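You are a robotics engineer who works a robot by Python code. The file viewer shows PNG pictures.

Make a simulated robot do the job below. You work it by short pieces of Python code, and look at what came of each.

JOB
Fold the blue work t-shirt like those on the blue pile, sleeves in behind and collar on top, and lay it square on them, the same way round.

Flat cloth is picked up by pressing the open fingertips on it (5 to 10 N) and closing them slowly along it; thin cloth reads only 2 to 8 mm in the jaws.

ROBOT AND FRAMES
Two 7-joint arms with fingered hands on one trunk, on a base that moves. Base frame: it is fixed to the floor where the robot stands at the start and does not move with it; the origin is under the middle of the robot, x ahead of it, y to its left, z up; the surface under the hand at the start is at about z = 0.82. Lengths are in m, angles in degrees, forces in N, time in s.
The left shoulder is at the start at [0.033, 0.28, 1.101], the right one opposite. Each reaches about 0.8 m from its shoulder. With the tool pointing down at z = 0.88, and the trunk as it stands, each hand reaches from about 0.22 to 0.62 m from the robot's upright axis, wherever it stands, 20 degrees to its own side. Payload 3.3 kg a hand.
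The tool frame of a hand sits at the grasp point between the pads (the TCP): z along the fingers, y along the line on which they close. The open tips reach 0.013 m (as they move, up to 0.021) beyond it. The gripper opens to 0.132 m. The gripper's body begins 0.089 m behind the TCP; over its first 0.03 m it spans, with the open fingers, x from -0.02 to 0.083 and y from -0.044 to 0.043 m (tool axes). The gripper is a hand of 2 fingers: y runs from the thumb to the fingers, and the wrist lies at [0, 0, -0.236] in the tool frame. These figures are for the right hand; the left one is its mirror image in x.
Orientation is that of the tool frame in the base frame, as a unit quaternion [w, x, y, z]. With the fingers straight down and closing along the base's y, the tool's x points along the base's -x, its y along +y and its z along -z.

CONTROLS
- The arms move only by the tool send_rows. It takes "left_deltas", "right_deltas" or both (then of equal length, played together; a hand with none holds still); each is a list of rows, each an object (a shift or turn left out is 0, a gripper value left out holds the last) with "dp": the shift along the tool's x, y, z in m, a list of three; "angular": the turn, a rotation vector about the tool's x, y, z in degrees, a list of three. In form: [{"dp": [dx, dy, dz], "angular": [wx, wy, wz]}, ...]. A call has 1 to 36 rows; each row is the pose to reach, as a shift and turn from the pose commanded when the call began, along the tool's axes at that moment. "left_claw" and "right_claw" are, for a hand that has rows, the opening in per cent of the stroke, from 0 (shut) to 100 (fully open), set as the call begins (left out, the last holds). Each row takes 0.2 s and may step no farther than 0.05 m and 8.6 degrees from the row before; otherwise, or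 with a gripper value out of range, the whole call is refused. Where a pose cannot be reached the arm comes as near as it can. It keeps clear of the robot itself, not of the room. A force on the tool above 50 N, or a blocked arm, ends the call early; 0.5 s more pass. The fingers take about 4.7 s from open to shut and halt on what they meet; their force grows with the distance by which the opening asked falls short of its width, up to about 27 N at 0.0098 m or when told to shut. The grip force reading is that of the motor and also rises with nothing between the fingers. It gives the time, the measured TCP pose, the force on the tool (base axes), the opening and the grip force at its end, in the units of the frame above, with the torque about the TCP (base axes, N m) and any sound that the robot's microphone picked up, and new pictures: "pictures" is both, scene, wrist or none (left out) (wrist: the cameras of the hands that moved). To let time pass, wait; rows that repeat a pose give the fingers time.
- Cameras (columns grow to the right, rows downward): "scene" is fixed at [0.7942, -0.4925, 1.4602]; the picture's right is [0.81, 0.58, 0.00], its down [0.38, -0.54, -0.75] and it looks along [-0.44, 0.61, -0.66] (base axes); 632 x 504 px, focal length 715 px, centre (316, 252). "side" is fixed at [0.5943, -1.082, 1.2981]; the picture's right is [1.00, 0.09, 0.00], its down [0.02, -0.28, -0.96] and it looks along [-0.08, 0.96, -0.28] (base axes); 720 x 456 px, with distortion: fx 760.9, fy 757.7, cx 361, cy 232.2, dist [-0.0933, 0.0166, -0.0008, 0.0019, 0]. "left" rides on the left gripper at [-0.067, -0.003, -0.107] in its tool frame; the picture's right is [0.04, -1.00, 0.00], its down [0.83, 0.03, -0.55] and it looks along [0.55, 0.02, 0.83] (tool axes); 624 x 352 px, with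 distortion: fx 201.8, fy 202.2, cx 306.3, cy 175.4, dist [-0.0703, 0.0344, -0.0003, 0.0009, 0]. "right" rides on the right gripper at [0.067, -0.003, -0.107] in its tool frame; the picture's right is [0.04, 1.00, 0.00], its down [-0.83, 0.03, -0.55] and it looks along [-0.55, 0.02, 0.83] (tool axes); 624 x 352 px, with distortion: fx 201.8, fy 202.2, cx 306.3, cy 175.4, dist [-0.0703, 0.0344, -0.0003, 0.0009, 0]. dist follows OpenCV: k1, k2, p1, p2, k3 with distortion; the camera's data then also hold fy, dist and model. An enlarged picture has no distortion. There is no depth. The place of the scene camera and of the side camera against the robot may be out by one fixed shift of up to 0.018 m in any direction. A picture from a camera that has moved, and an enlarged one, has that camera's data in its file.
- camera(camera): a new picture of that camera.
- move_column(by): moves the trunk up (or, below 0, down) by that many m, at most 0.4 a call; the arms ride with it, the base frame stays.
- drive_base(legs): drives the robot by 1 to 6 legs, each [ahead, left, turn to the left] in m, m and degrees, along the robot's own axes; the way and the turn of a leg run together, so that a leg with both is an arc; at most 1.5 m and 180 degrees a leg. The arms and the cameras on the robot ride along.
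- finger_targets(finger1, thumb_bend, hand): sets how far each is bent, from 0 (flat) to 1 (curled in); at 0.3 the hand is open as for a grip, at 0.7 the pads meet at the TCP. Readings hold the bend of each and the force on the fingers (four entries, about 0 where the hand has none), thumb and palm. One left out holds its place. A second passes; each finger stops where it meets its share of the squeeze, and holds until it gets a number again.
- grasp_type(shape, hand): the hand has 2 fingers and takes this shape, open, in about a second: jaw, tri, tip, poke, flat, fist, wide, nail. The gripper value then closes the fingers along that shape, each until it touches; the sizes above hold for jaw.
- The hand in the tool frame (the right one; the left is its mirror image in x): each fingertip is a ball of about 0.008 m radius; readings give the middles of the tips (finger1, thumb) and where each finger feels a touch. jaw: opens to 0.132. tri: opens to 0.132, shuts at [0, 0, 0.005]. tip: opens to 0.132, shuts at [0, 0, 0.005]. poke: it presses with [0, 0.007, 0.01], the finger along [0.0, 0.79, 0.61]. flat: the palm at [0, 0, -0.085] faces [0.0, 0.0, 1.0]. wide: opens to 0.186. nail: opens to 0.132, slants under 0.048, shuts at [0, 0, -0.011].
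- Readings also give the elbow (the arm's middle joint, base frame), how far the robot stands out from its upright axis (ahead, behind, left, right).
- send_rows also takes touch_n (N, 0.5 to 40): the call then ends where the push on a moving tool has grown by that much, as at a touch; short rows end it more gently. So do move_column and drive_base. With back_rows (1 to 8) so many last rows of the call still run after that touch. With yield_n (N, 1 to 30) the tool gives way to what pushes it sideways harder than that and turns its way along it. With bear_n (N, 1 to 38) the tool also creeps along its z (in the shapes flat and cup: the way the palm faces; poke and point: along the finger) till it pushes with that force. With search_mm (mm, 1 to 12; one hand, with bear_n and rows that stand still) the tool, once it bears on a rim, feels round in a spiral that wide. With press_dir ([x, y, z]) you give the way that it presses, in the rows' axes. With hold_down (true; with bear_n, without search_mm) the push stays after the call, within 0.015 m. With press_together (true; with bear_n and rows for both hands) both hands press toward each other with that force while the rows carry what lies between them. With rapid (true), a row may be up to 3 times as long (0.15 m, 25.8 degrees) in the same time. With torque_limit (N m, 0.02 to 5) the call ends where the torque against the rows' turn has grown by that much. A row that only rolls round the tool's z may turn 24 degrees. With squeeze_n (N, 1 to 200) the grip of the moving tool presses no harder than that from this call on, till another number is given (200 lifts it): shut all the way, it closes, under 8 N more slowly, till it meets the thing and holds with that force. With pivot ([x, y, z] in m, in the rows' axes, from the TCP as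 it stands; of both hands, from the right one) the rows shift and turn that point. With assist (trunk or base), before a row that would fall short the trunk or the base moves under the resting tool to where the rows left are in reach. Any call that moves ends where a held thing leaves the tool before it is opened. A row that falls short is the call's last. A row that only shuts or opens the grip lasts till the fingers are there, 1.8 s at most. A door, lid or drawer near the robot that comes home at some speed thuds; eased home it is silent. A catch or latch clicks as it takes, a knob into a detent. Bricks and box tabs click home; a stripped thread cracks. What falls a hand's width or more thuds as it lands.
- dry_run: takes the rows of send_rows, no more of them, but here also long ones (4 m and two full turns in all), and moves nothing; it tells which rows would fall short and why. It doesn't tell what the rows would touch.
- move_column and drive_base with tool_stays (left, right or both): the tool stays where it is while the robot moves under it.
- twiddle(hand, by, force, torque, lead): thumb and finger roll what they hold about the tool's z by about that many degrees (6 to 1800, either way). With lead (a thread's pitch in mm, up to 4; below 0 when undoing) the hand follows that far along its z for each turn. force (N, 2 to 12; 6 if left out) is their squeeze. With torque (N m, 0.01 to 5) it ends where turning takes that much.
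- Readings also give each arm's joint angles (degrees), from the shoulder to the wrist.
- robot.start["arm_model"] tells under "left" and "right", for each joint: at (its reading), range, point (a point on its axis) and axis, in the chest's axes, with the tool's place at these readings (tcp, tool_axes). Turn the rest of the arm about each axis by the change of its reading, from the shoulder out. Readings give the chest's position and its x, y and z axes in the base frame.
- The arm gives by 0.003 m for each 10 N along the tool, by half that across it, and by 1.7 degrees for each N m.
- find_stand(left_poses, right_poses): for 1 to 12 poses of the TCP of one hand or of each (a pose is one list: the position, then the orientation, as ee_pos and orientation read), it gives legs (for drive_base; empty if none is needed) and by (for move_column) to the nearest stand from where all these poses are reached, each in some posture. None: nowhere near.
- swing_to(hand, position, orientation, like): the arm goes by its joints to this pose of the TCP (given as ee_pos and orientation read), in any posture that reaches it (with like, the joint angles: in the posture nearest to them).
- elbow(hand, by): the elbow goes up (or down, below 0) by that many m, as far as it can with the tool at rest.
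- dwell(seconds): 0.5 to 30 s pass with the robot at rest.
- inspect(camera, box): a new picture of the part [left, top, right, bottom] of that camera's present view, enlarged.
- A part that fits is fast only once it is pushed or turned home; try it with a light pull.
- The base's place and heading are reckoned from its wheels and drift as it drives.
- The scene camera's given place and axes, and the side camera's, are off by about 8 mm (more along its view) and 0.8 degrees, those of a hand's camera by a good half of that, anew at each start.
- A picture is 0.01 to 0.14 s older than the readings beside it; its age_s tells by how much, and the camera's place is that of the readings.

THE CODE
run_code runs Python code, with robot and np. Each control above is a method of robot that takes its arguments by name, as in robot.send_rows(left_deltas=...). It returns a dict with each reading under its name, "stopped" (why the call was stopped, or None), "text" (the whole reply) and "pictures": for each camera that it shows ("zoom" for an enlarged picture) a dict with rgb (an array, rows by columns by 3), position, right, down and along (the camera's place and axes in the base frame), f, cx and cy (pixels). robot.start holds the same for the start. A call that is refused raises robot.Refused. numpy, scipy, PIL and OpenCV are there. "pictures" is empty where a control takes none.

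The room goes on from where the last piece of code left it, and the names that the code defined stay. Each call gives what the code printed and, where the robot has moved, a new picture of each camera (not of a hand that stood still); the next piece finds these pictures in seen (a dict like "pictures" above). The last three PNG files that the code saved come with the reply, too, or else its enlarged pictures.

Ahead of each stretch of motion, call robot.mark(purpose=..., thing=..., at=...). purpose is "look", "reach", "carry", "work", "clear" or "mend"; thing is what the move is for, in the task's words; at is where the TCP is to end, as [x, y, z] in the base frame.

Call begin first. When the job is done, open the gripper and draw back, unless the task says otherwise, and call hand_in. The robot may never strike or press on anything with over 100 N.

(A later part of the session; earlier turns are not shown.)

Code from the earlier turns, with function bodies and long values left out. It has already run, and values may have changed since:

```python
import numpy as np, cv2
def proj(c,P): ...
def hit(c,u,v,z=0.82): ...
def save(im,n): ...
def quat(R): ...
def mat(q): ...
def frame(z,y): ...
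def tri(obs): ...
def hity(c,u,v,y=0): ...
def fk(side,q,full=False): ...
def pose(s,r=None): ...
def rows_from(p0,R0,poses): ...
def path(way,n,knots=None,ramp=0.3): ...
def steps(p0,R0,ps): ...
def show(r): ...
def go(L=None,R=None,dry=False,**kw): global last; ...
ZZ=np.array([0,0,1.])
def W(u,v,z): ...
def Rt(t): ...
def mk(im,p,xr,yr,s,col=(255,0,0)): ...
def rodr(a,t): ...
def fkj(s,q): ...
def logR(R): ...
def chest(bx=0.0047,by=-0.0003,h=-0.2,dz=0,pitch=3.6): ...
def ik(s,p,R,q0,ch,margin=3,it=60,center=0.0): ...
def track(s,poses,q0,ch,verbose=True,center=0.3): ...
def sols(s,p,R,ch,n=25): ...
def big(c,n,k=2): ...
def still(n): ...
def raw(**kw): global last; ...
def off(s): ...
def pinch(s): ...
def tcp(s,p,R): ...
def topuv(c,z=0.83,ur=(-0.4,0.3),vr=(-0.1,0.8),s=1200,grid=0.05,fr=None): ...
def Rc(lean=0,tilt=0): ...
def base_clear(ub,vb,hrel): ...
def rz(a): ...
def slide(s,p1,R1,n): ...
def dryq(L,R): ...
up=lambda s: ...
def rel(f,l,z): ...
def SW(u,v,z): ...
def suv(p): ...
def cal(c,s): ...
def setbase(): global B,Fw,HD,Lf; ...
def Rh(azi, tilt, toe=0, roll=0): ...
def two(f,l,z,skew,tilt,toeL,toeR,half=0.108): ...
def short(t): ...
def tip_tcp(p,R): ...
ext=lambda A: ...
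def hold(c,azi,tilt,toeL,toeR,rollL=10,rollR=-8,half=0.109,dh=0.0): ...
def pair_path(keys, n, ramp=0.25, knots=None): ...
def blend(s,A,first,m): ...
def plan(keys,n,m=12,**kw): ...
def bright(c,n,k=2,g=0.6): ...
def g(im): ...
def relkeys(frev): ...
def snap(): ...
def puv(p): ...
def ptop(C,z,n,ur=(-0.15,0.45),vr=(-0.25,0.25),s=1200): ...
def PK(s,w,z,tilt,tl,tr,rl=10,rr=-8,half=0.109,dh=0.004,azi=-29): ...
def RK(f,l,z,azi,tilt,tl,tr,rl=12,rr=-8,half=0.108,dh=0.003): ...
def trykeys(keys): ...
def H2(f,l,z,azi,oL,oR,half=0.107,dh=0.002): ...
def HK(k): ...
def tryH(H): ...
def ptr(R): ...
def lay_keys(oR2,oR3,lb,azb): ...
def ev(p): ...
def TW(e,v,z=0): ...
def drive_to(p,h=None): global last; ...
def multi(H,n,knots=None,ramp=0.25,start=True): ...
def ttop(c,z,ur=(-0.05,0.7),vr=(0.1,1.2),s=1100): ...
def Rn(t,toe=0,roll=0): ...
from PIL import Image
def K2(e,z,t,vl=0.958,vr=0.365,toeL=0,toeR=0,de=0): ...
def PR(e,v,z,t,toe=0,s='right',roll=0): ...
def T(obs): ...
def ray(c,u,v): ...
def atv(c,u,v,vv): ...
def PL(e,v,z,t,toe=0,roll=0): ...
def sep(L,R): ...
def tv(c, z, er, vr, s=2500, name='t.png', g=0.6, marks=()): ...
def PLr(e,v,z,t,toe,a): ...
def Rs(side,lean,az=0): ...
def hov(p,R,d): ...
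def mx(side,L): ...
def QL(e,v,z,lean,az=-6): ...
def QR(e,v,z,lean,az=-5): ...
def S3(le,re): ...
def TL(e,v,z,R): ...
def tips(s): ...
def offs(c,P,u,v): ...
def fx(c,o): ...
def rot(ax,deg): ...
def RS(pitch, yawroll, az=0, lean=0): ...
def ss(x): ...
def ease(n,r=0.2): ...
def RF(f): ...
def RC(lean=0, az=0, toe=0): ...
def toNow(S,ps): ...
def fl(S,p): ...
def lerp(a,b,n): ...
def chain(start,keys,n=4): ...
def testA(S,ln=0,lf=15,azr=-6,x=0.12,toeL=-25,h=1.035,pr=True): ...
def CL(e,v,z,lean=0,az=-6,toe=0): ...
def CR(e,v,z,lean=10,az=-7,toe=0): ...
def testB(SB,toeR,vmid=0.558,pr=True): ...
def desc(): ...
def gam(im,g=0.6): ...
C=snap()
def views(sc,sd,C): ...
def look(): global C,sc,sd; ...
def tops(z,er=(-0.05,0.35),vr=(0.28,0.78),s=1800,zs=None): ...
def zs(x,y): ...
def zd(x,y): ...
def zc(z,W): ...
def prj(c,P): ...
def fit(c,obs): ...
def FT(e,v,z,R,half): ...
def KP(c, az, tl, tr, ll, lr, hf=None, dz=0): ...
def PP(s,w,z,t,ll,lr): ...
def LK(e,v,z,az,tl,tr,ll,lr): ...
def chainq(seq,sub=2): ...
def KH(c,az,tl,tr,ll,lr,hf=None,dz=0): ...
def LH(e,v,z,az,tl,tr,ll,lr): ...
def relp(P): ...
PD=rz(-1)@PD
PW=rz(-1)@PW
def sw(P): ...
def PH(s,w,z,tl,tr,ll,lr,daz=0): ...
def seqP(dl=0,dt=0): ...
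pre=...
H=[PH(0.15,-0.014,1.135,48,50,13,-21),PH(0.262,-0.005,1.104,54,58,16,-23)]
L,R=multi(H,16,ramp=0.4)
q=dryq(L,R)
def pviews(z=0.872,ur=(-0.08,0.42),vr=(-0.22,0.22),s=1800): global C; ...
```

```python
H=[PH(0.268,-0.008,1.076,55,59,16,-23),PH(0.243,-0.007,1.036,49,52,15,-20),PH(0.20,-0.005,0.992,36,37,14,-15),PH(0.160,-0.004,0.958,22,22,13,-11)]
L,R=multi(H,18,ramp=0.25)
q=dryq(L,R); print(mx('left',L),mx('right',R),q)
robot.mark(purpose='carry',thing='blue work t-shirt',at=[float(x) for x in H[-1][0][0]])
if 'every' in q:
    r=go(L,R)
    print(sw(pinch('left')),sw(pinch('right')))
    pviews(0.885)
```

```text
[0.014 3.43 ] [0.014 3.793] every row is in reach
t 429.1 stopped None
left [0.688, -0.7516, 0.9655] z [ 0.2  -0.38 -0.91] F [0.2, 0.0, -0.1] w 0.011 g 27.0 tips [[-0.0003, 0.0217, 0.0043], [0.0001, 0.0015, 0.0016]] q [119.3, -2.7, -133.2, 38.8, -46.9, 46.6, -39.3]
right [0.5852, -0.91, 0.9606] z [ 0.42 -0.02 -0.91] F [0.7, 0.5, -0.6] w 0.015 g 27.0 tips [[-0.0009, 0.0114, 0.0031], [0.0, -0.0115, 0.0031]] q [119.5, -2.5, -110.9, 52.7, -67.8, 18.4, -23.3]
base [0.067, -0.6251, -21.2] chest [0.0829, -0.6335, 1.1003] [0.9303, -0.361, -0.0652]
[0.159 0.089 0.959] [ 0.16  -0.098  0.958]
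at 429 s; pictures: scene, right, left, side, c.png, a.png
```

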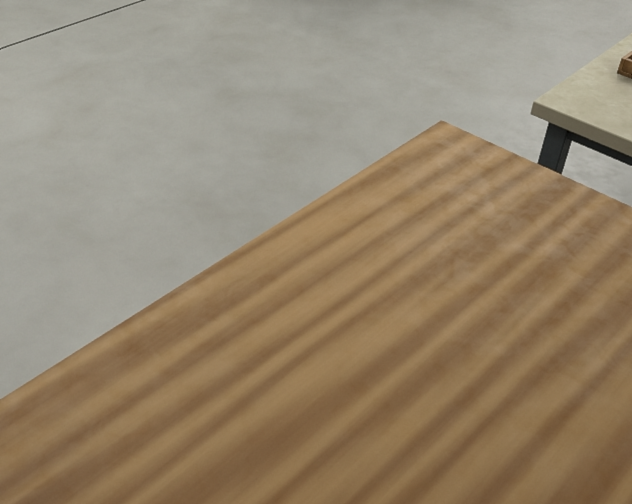

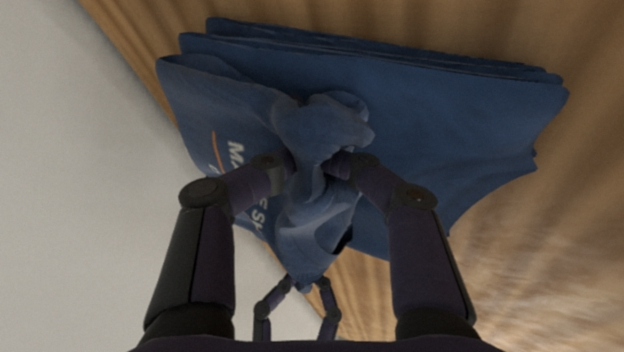

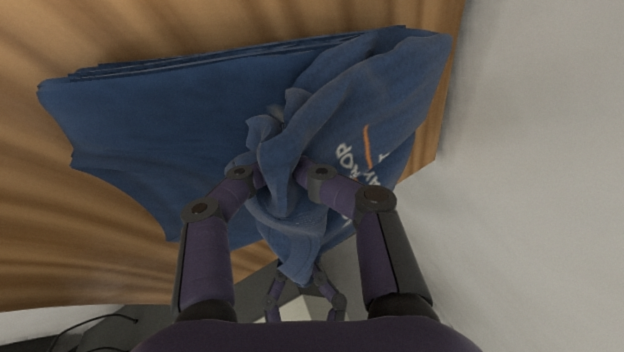

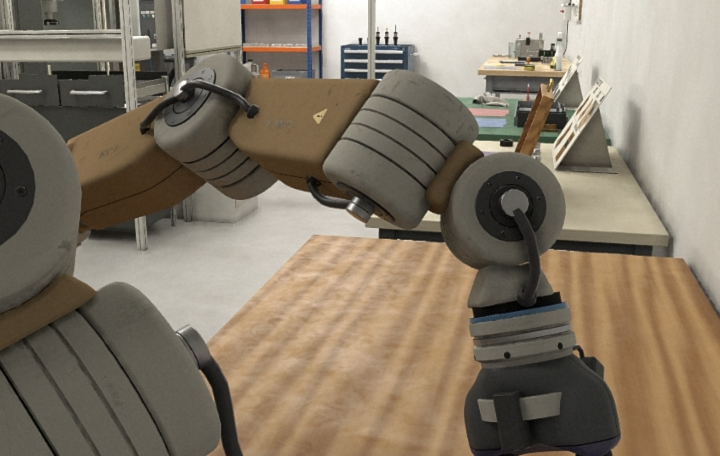

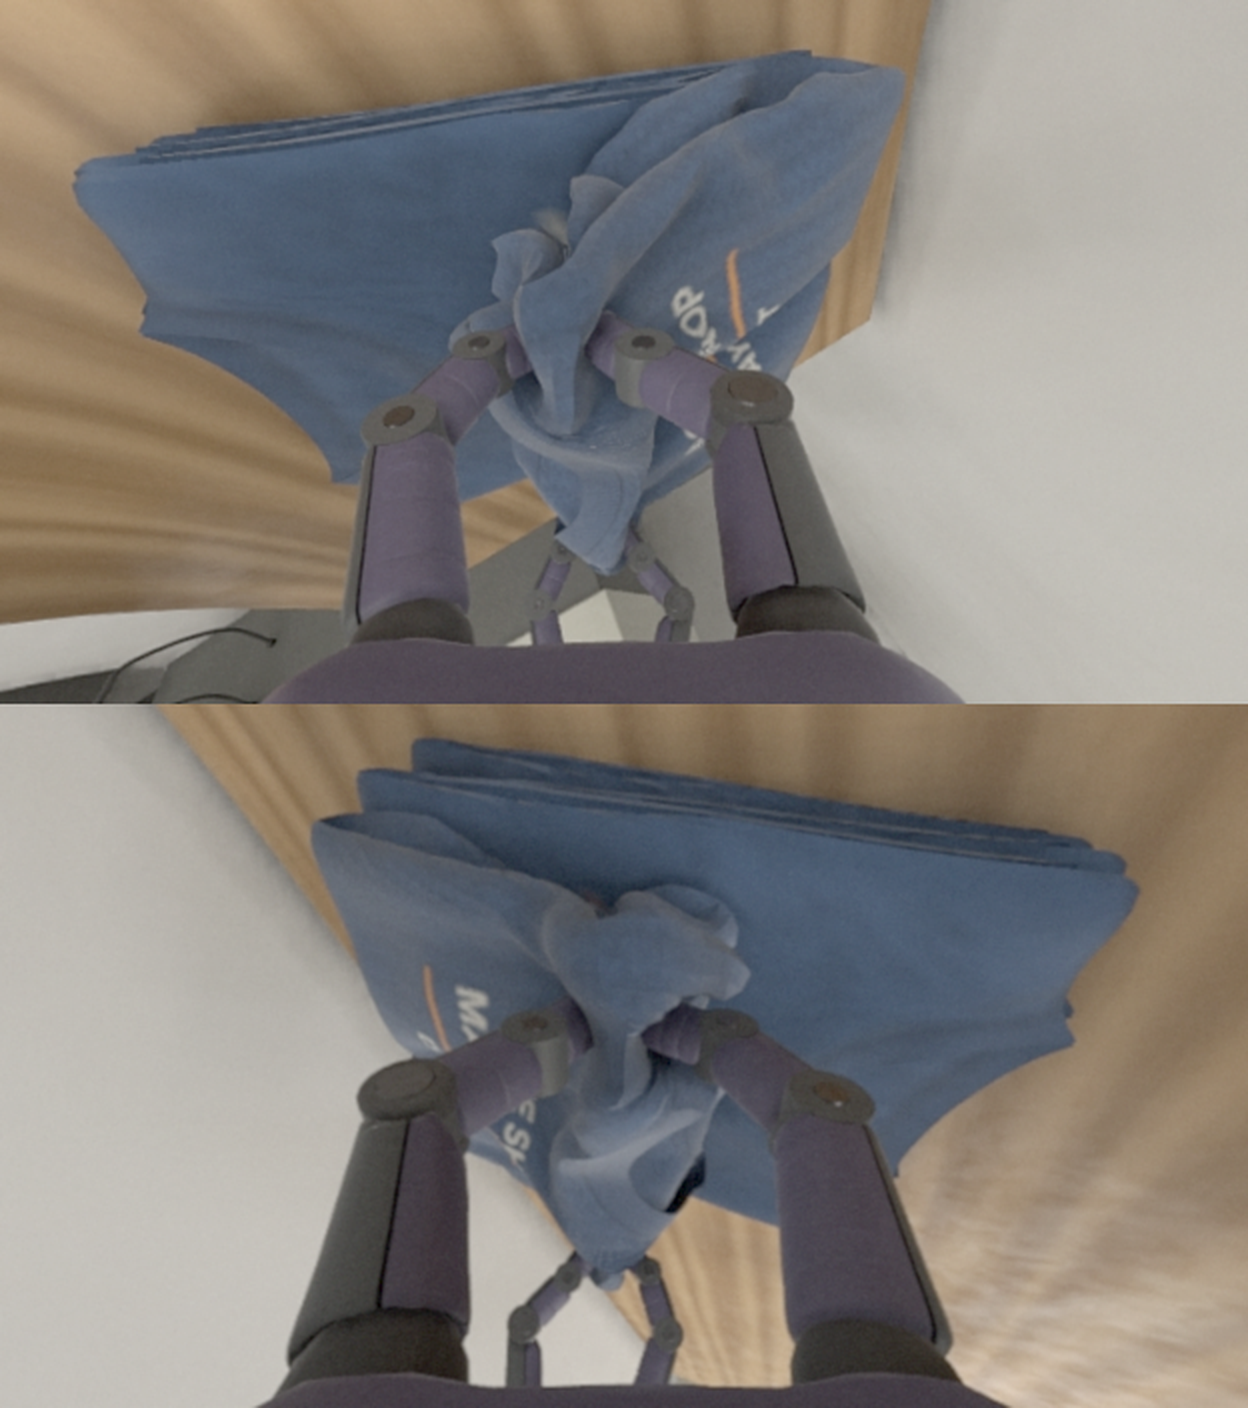

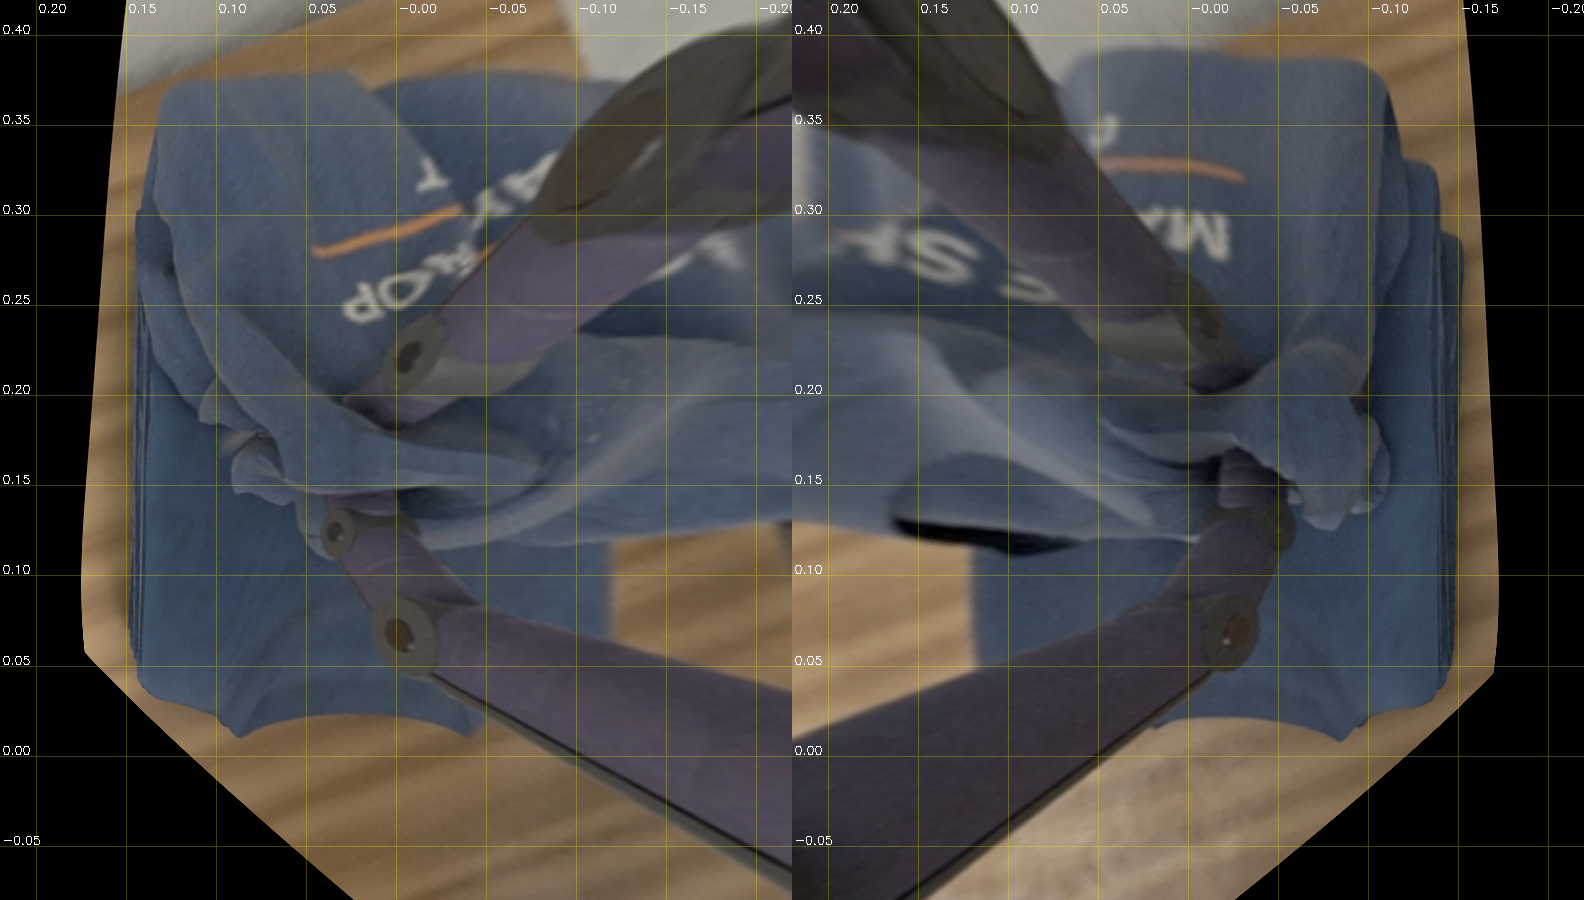

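```python
zl=robot.inspect(camera='left',box=[200,60,400,300])['pictures']['zoom']; zr=robot.inspect(camera='right',box=[220,60,420,300])['pictures']['zoom']
def crop(z,fx0=0.27,fx1=0.73):
    im=z['rgb']; W=im.shape[1]; im=im[:,int(W*fx0):int(W*fx1)]
    return np.array(Image.fromarray(gam(im,0.5)).resize((im.shape[1]*3,im.shape[0]*3),Image.LANCZOS))
Image.fromarray(np.hstack([crop(zl),crop(zr)])).save('a.png')
print(sw(np.array(C['left']['position'])),sw(np.array(C['right']['position'])))
```

```text
[0.14  0.183 1.054] [ 0.126 -0.176  1.049]
at 430 s; pictures: a.png
```

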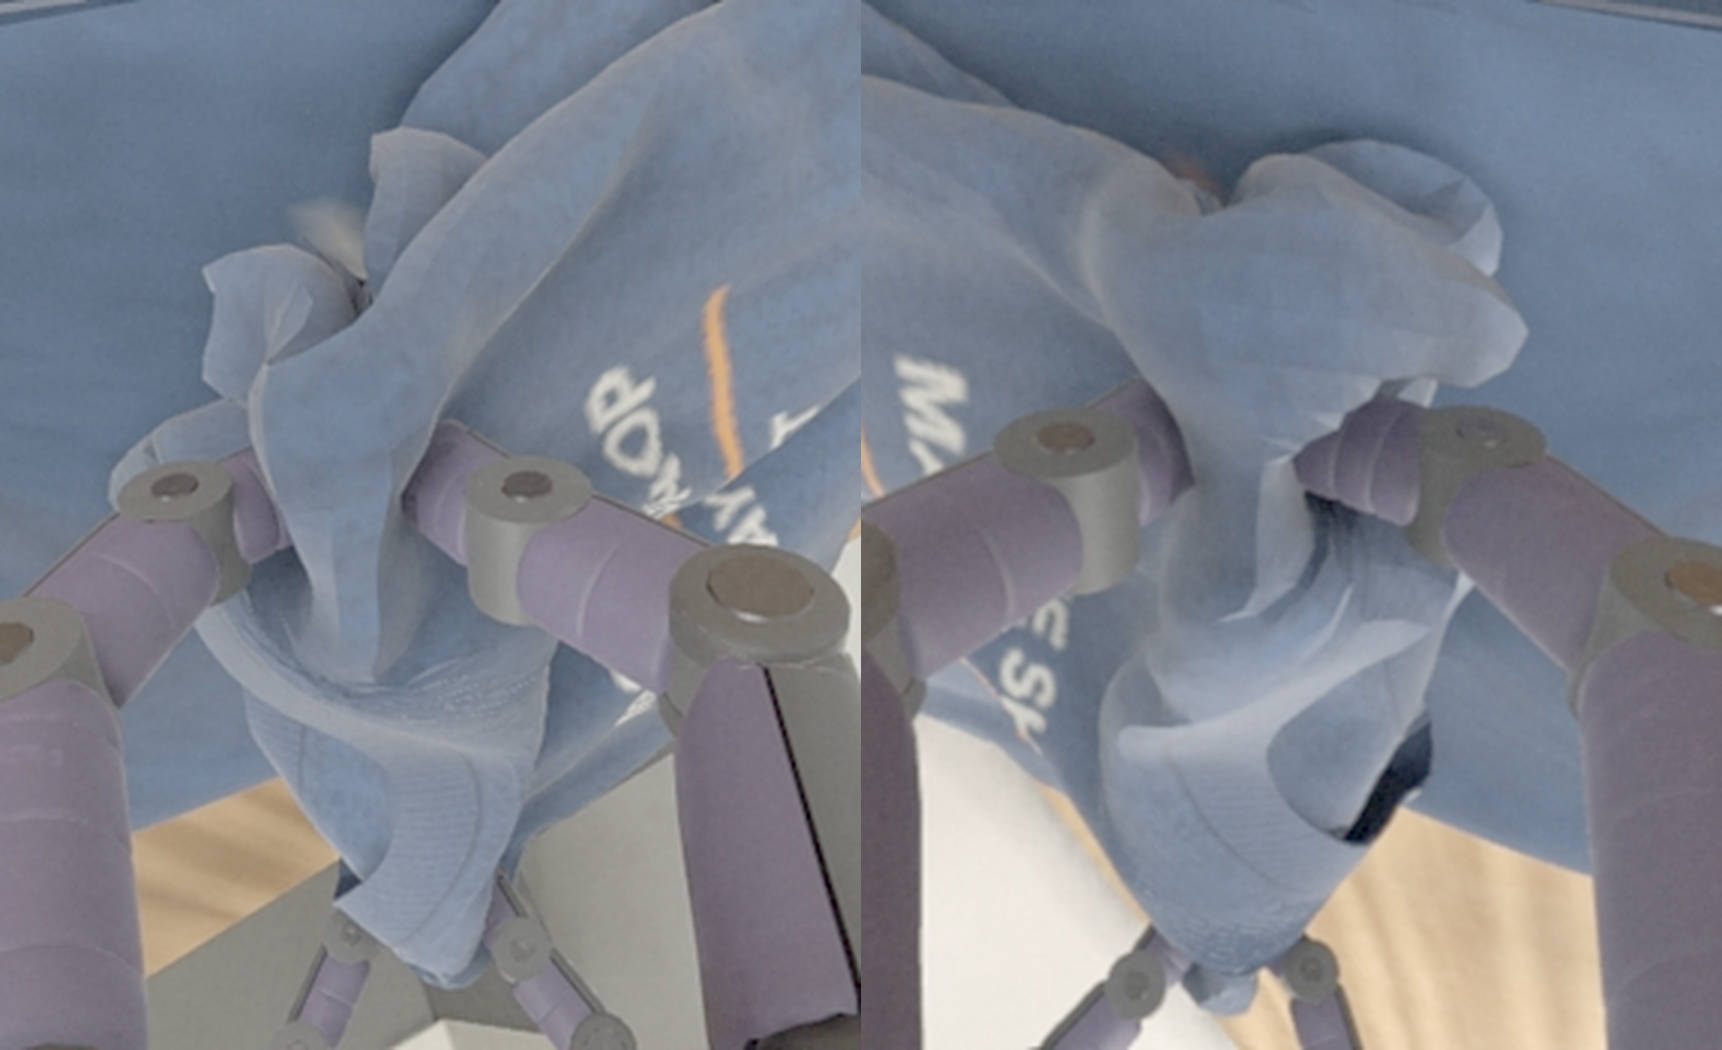

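```python
H=[PH(0.138,-0.007,0.964,14,14,13,-11),PH(0.132,-0.007,0.948,12,12,13,-11),PH(0.143,-0.006,0.920,15,15,12,-10),PH(0.154,-0.005,0.899,18,18,12,-10)]
L,R=multi(H,14,ramp=0.2)
q=dryq(L,R); print(mx('left',L),mx('right',R),q)
robot.mark(purpose='carry',thing='blue work t-shirt',at=[float(x) for x in H[-1][0][0]])
if 'every' in q:
    r=go(L,R)
    print(sw(pinch('left')),sw(pinch('right')))
    pviews(0.885)
```

```text
[0.01  2.204] [0.01  2.374] every row is in reach
t 432.7 stopped None
left [0.6813, -0.7494, 0.9081] z [ 0.16 -0.33 -0.93] F [-1.6, 0.3, 5.9] w 0.011 g 27.0 tips [[-0.0003, 0.0217, 0.0043], [0.0001, 0.0015, 0.0016]] q [113.5, -4.2, -136.7, 38.2, -43.0, 46.0, -36.0]
right [0.5774, -0.9057, 0.9067] z [ 0.35  0.   -0.94] F [-4.1, 2.4, 12.0] w 0.0147 g 27.3 tips [[-0.0009, 0.0114, 0.0031], [0.0005, -0.0108, 0.0035]] q [113.3, -4.0, -112.5, 49.3, -66.5, 19.1, -24.4]
base [0.0669, -0.625, -21.2] chest [0.0799, -0.6322, 1.0998] [0.9304, -0.3611, -0.0624]
[0.152 0.087 0.902] [ 0.151 -0.099  0.904]
at 433 s; pictures: scene, right, left, side, c.png, a.png
```

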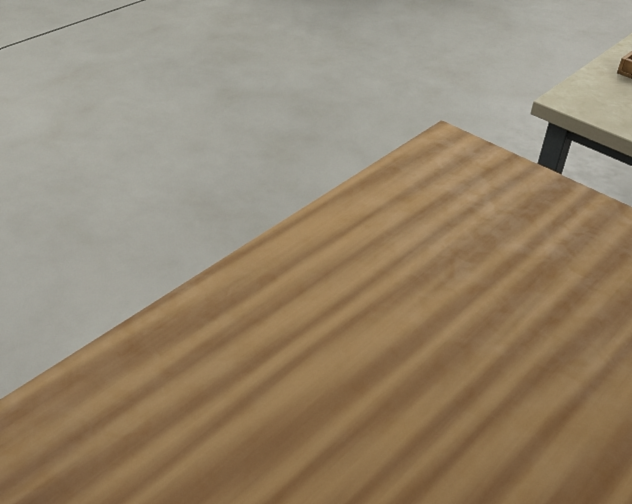

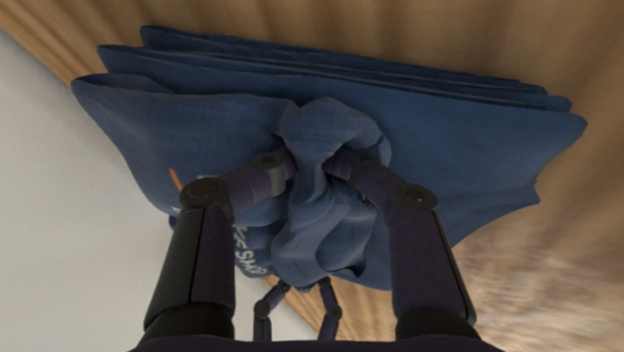

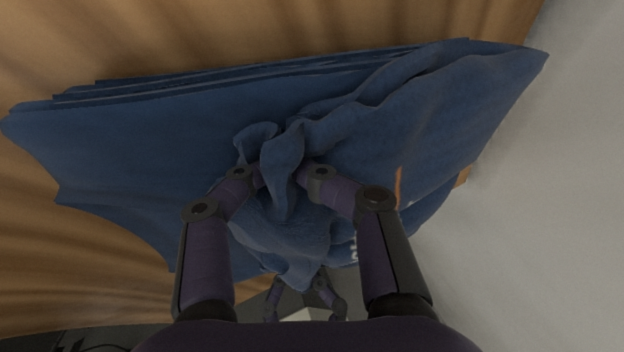

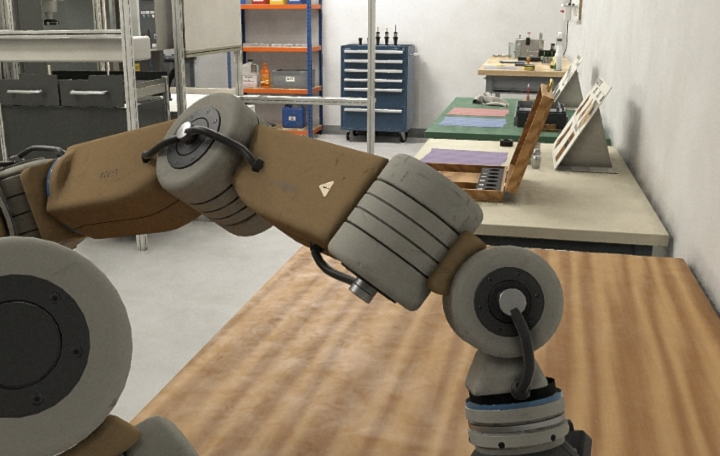

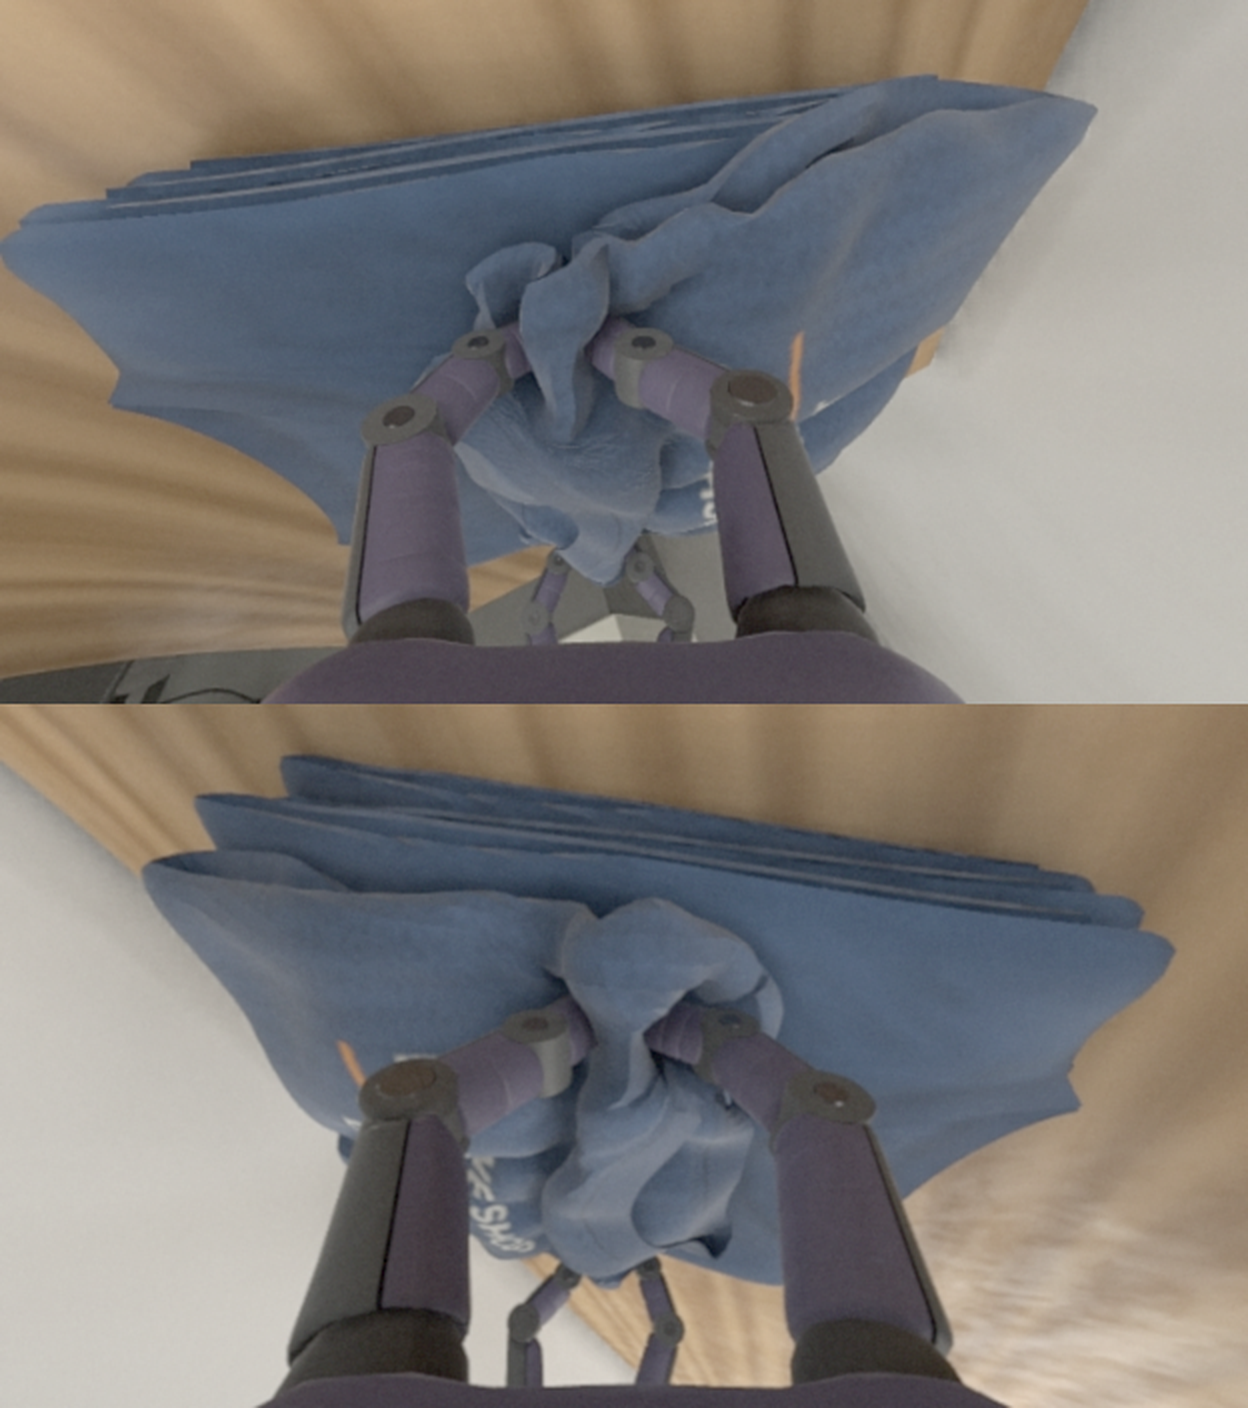

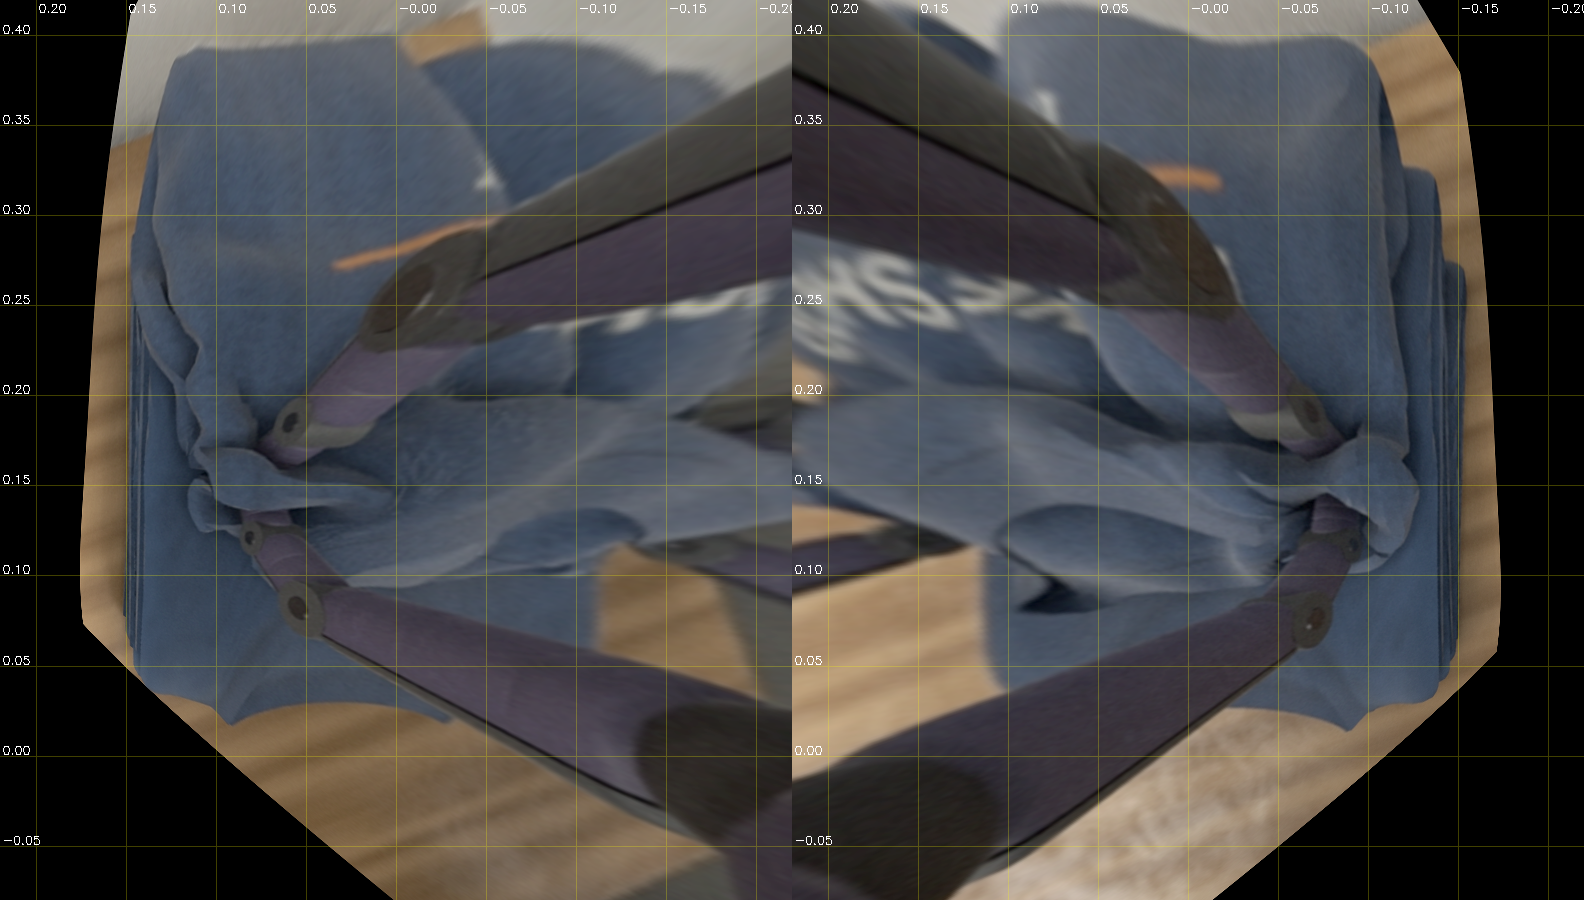

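```python
H=[PH(0.148,-0.005,0.912,16,16,13,-11),PH(0.126,-0.004,0.914,10,10,15,-12)]
L,R=multi(H,7,ramp=0.3)
q=dryq(L,R); print(mx('left',L),mx('right',R),q)
robot.mark(purpose='carry',thing='blue work t-shirt',at=[float(x) for x in H[-1][0][0]])
if 'every' in q:
    C_prev=C
    r=go(L,R)
    print(sw(pinch('left')),sw(pinch('right')))
    pviews(0.885)
```

```text
[0.006 1.653] [0.006 1.59 ] every row is in reach
t 435.0 stopped None
left [0.663, -0.7364, 0.9164] z [ 0.01 -0.31 -0.95] F [0.5, -0.2, 0.3] w 0.011 g 26.9 tips [[-0.0003, 0.0217, 0.0043], [0.0001, 0.0015, 0.0016]] q [113.4, -6.4, -144.0, 31.5, -41.5, 62.6, -34.0]
right [0.5599, -0.8926, 0.9125] z [ 0.25  0.09 -0.96] F [1.3, -0.3, 1.7] w 0.0145 g 27.1 tips [[-0.0009, 0.0114, 0.0031], [0.0005, -0.0108, 0.0035]] q [114.2, -6.1, -113.4, 43.6, -70.4, 29.7, -27.2]
base [0.067, -0.6251, -21.2] chest [0.0831, -0.6334, 1.0995] [0.9302, -0.3611, -0.0656]
[0.129 0.089 0.912] [ 0.129 -0.096  0.909]
at 435 s; pictures: scene, right, left, side, c.png, a.png
```

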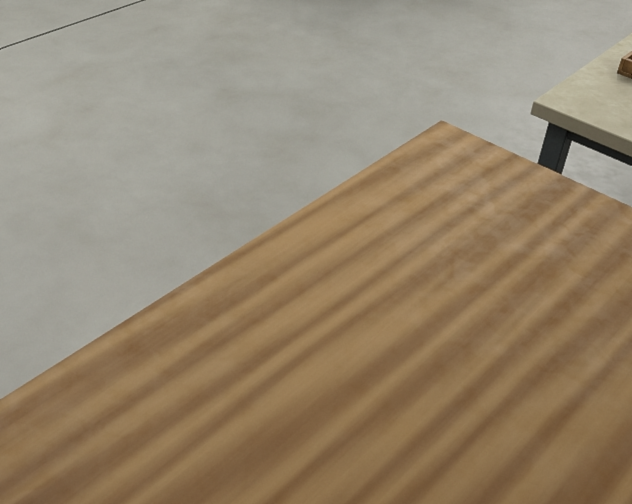

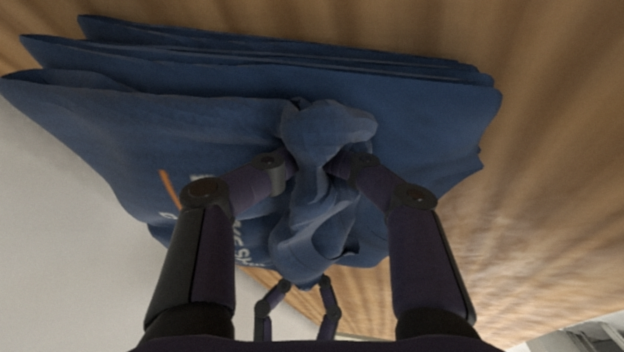

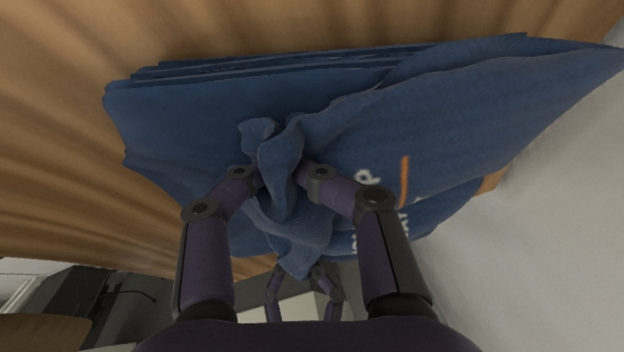

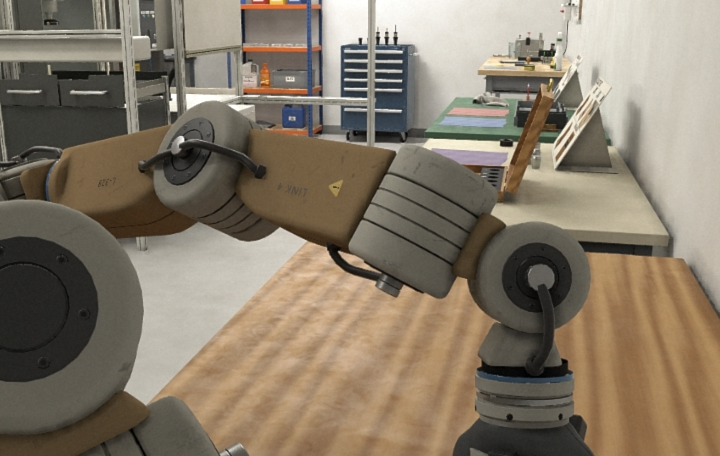

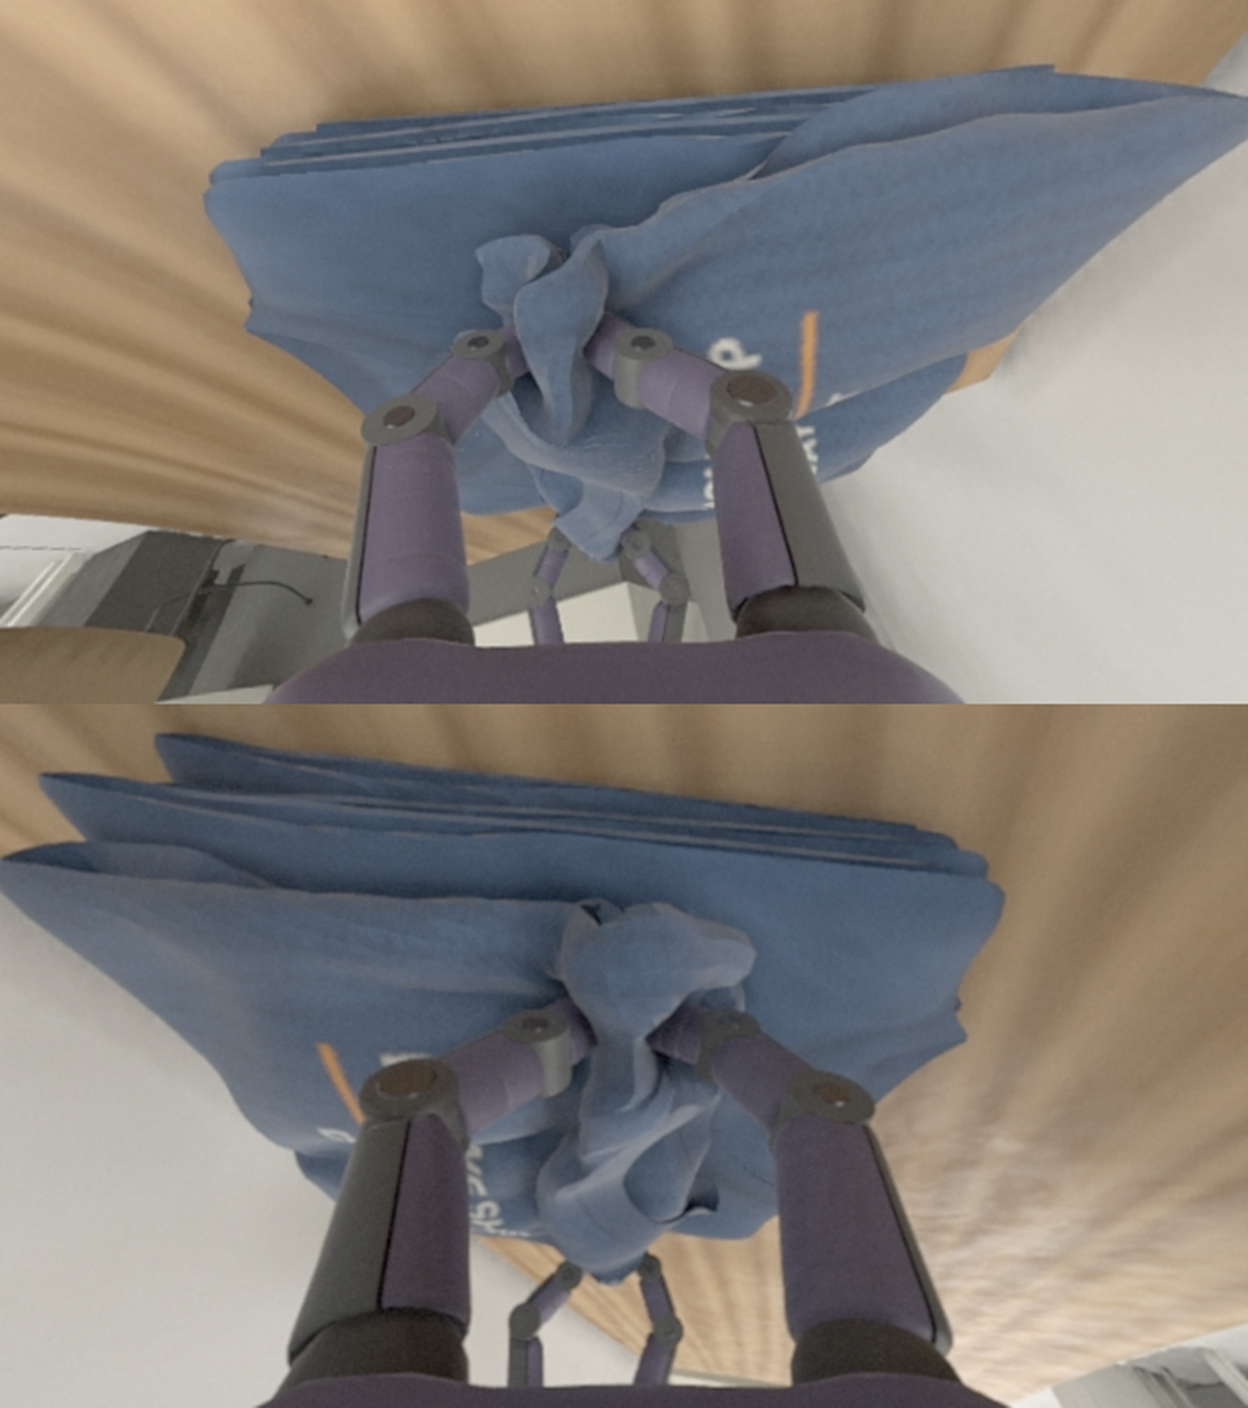

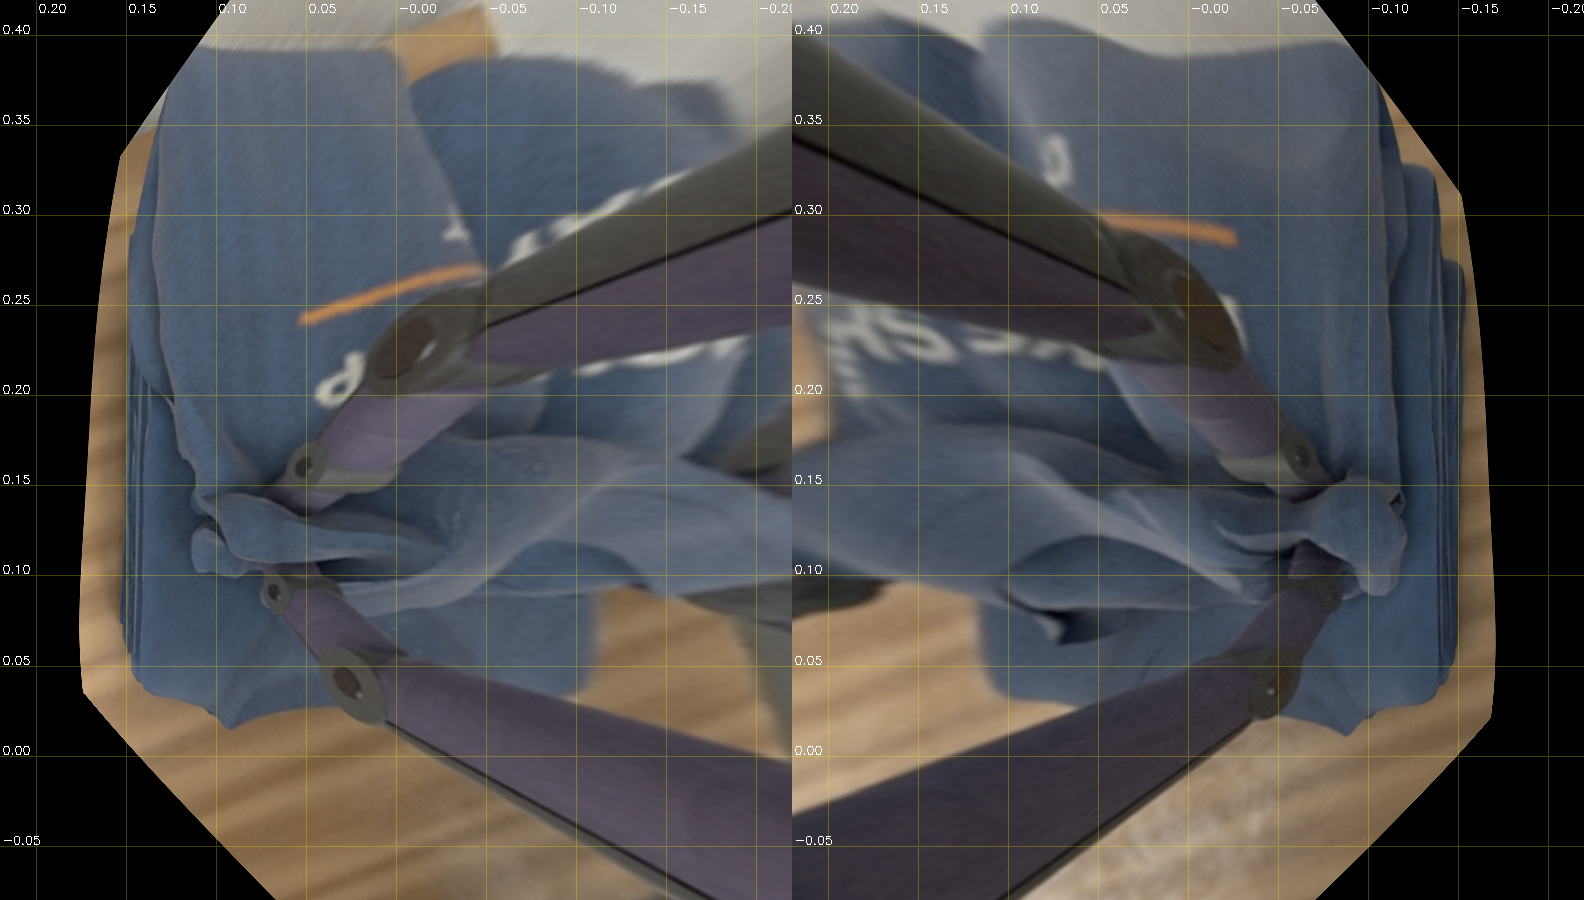

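```python
pl,Rl=pose('left'); pr,Rr=pose('right')
n=13; s_=np.clip((np.arange(1,n+1)-1)/(n-1),0,1); s_=0.5*s_+0.5*(0.5-0.5*np.cos(np.pi*s_))
L=[(pl+x*(-0.043*PD+0.007*PW),Rl) for x in s_]; R=[(pr+x*(-0.034*PD-0.008*PW),Rr) for x in s_]
q=dryq([(p-0.012*ZZ,Q) for p,Q in L],[(p-0.008*ZZ,Q) for p,Q in R]); print(q)
robot.mark(purpose='clear',thing='blue work t-shirt',at=[float(x) for x in L[-1][0]])
if 'every' in q:
    r=go(L,R,left_claw=50,right_claw=50,bear_n=3)
    for s in ('left','right'): print(s,[sw(t) for t in tips(s)])
    pviews(0.89)
```

```text
every row is in reach
t 438.9 stopped None
left [0.6291, -0.7116, 0.9047] z [ 0.01 -0.31 -0.95] F [0.3, -0.3, 0.3] w 0.0665 g 0.0 tips [[0.0001, 0.0417, 0.0047], [-0.0002, -0.0422, 0.0043]] q [118.9, 6.9, -127.8, 59.0, -49.9, 41.7, -35.2]
right [0.5277, -0.8822, 0.903] z [ 0.25  0.09 -0.96] F [2.6, 0.5, 2.1] w 0.0301 g 0.5 tips [[0.0, 0.0201, 0.0052], [-0.0004, -0.0264, 0.0047]] q [113.6, 3.2, -104.1, 64.3, -71.9, 17.7, -17.6]
base [0.067, -0.6251, -21.2] chest [0.083, -0.6332, 1.0995] [0.9302, -0.361, -0.0655]
left [array([0.058, 0.093, 0.893]), array([0.14 , 0.094, 0.908])]
right [array([ 0.077, -0.103,  0.894]), array([ 0.122, -0.103,  0.903])]
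at 439 s; pictures: scene, right, left, side, c.png, a.png
```

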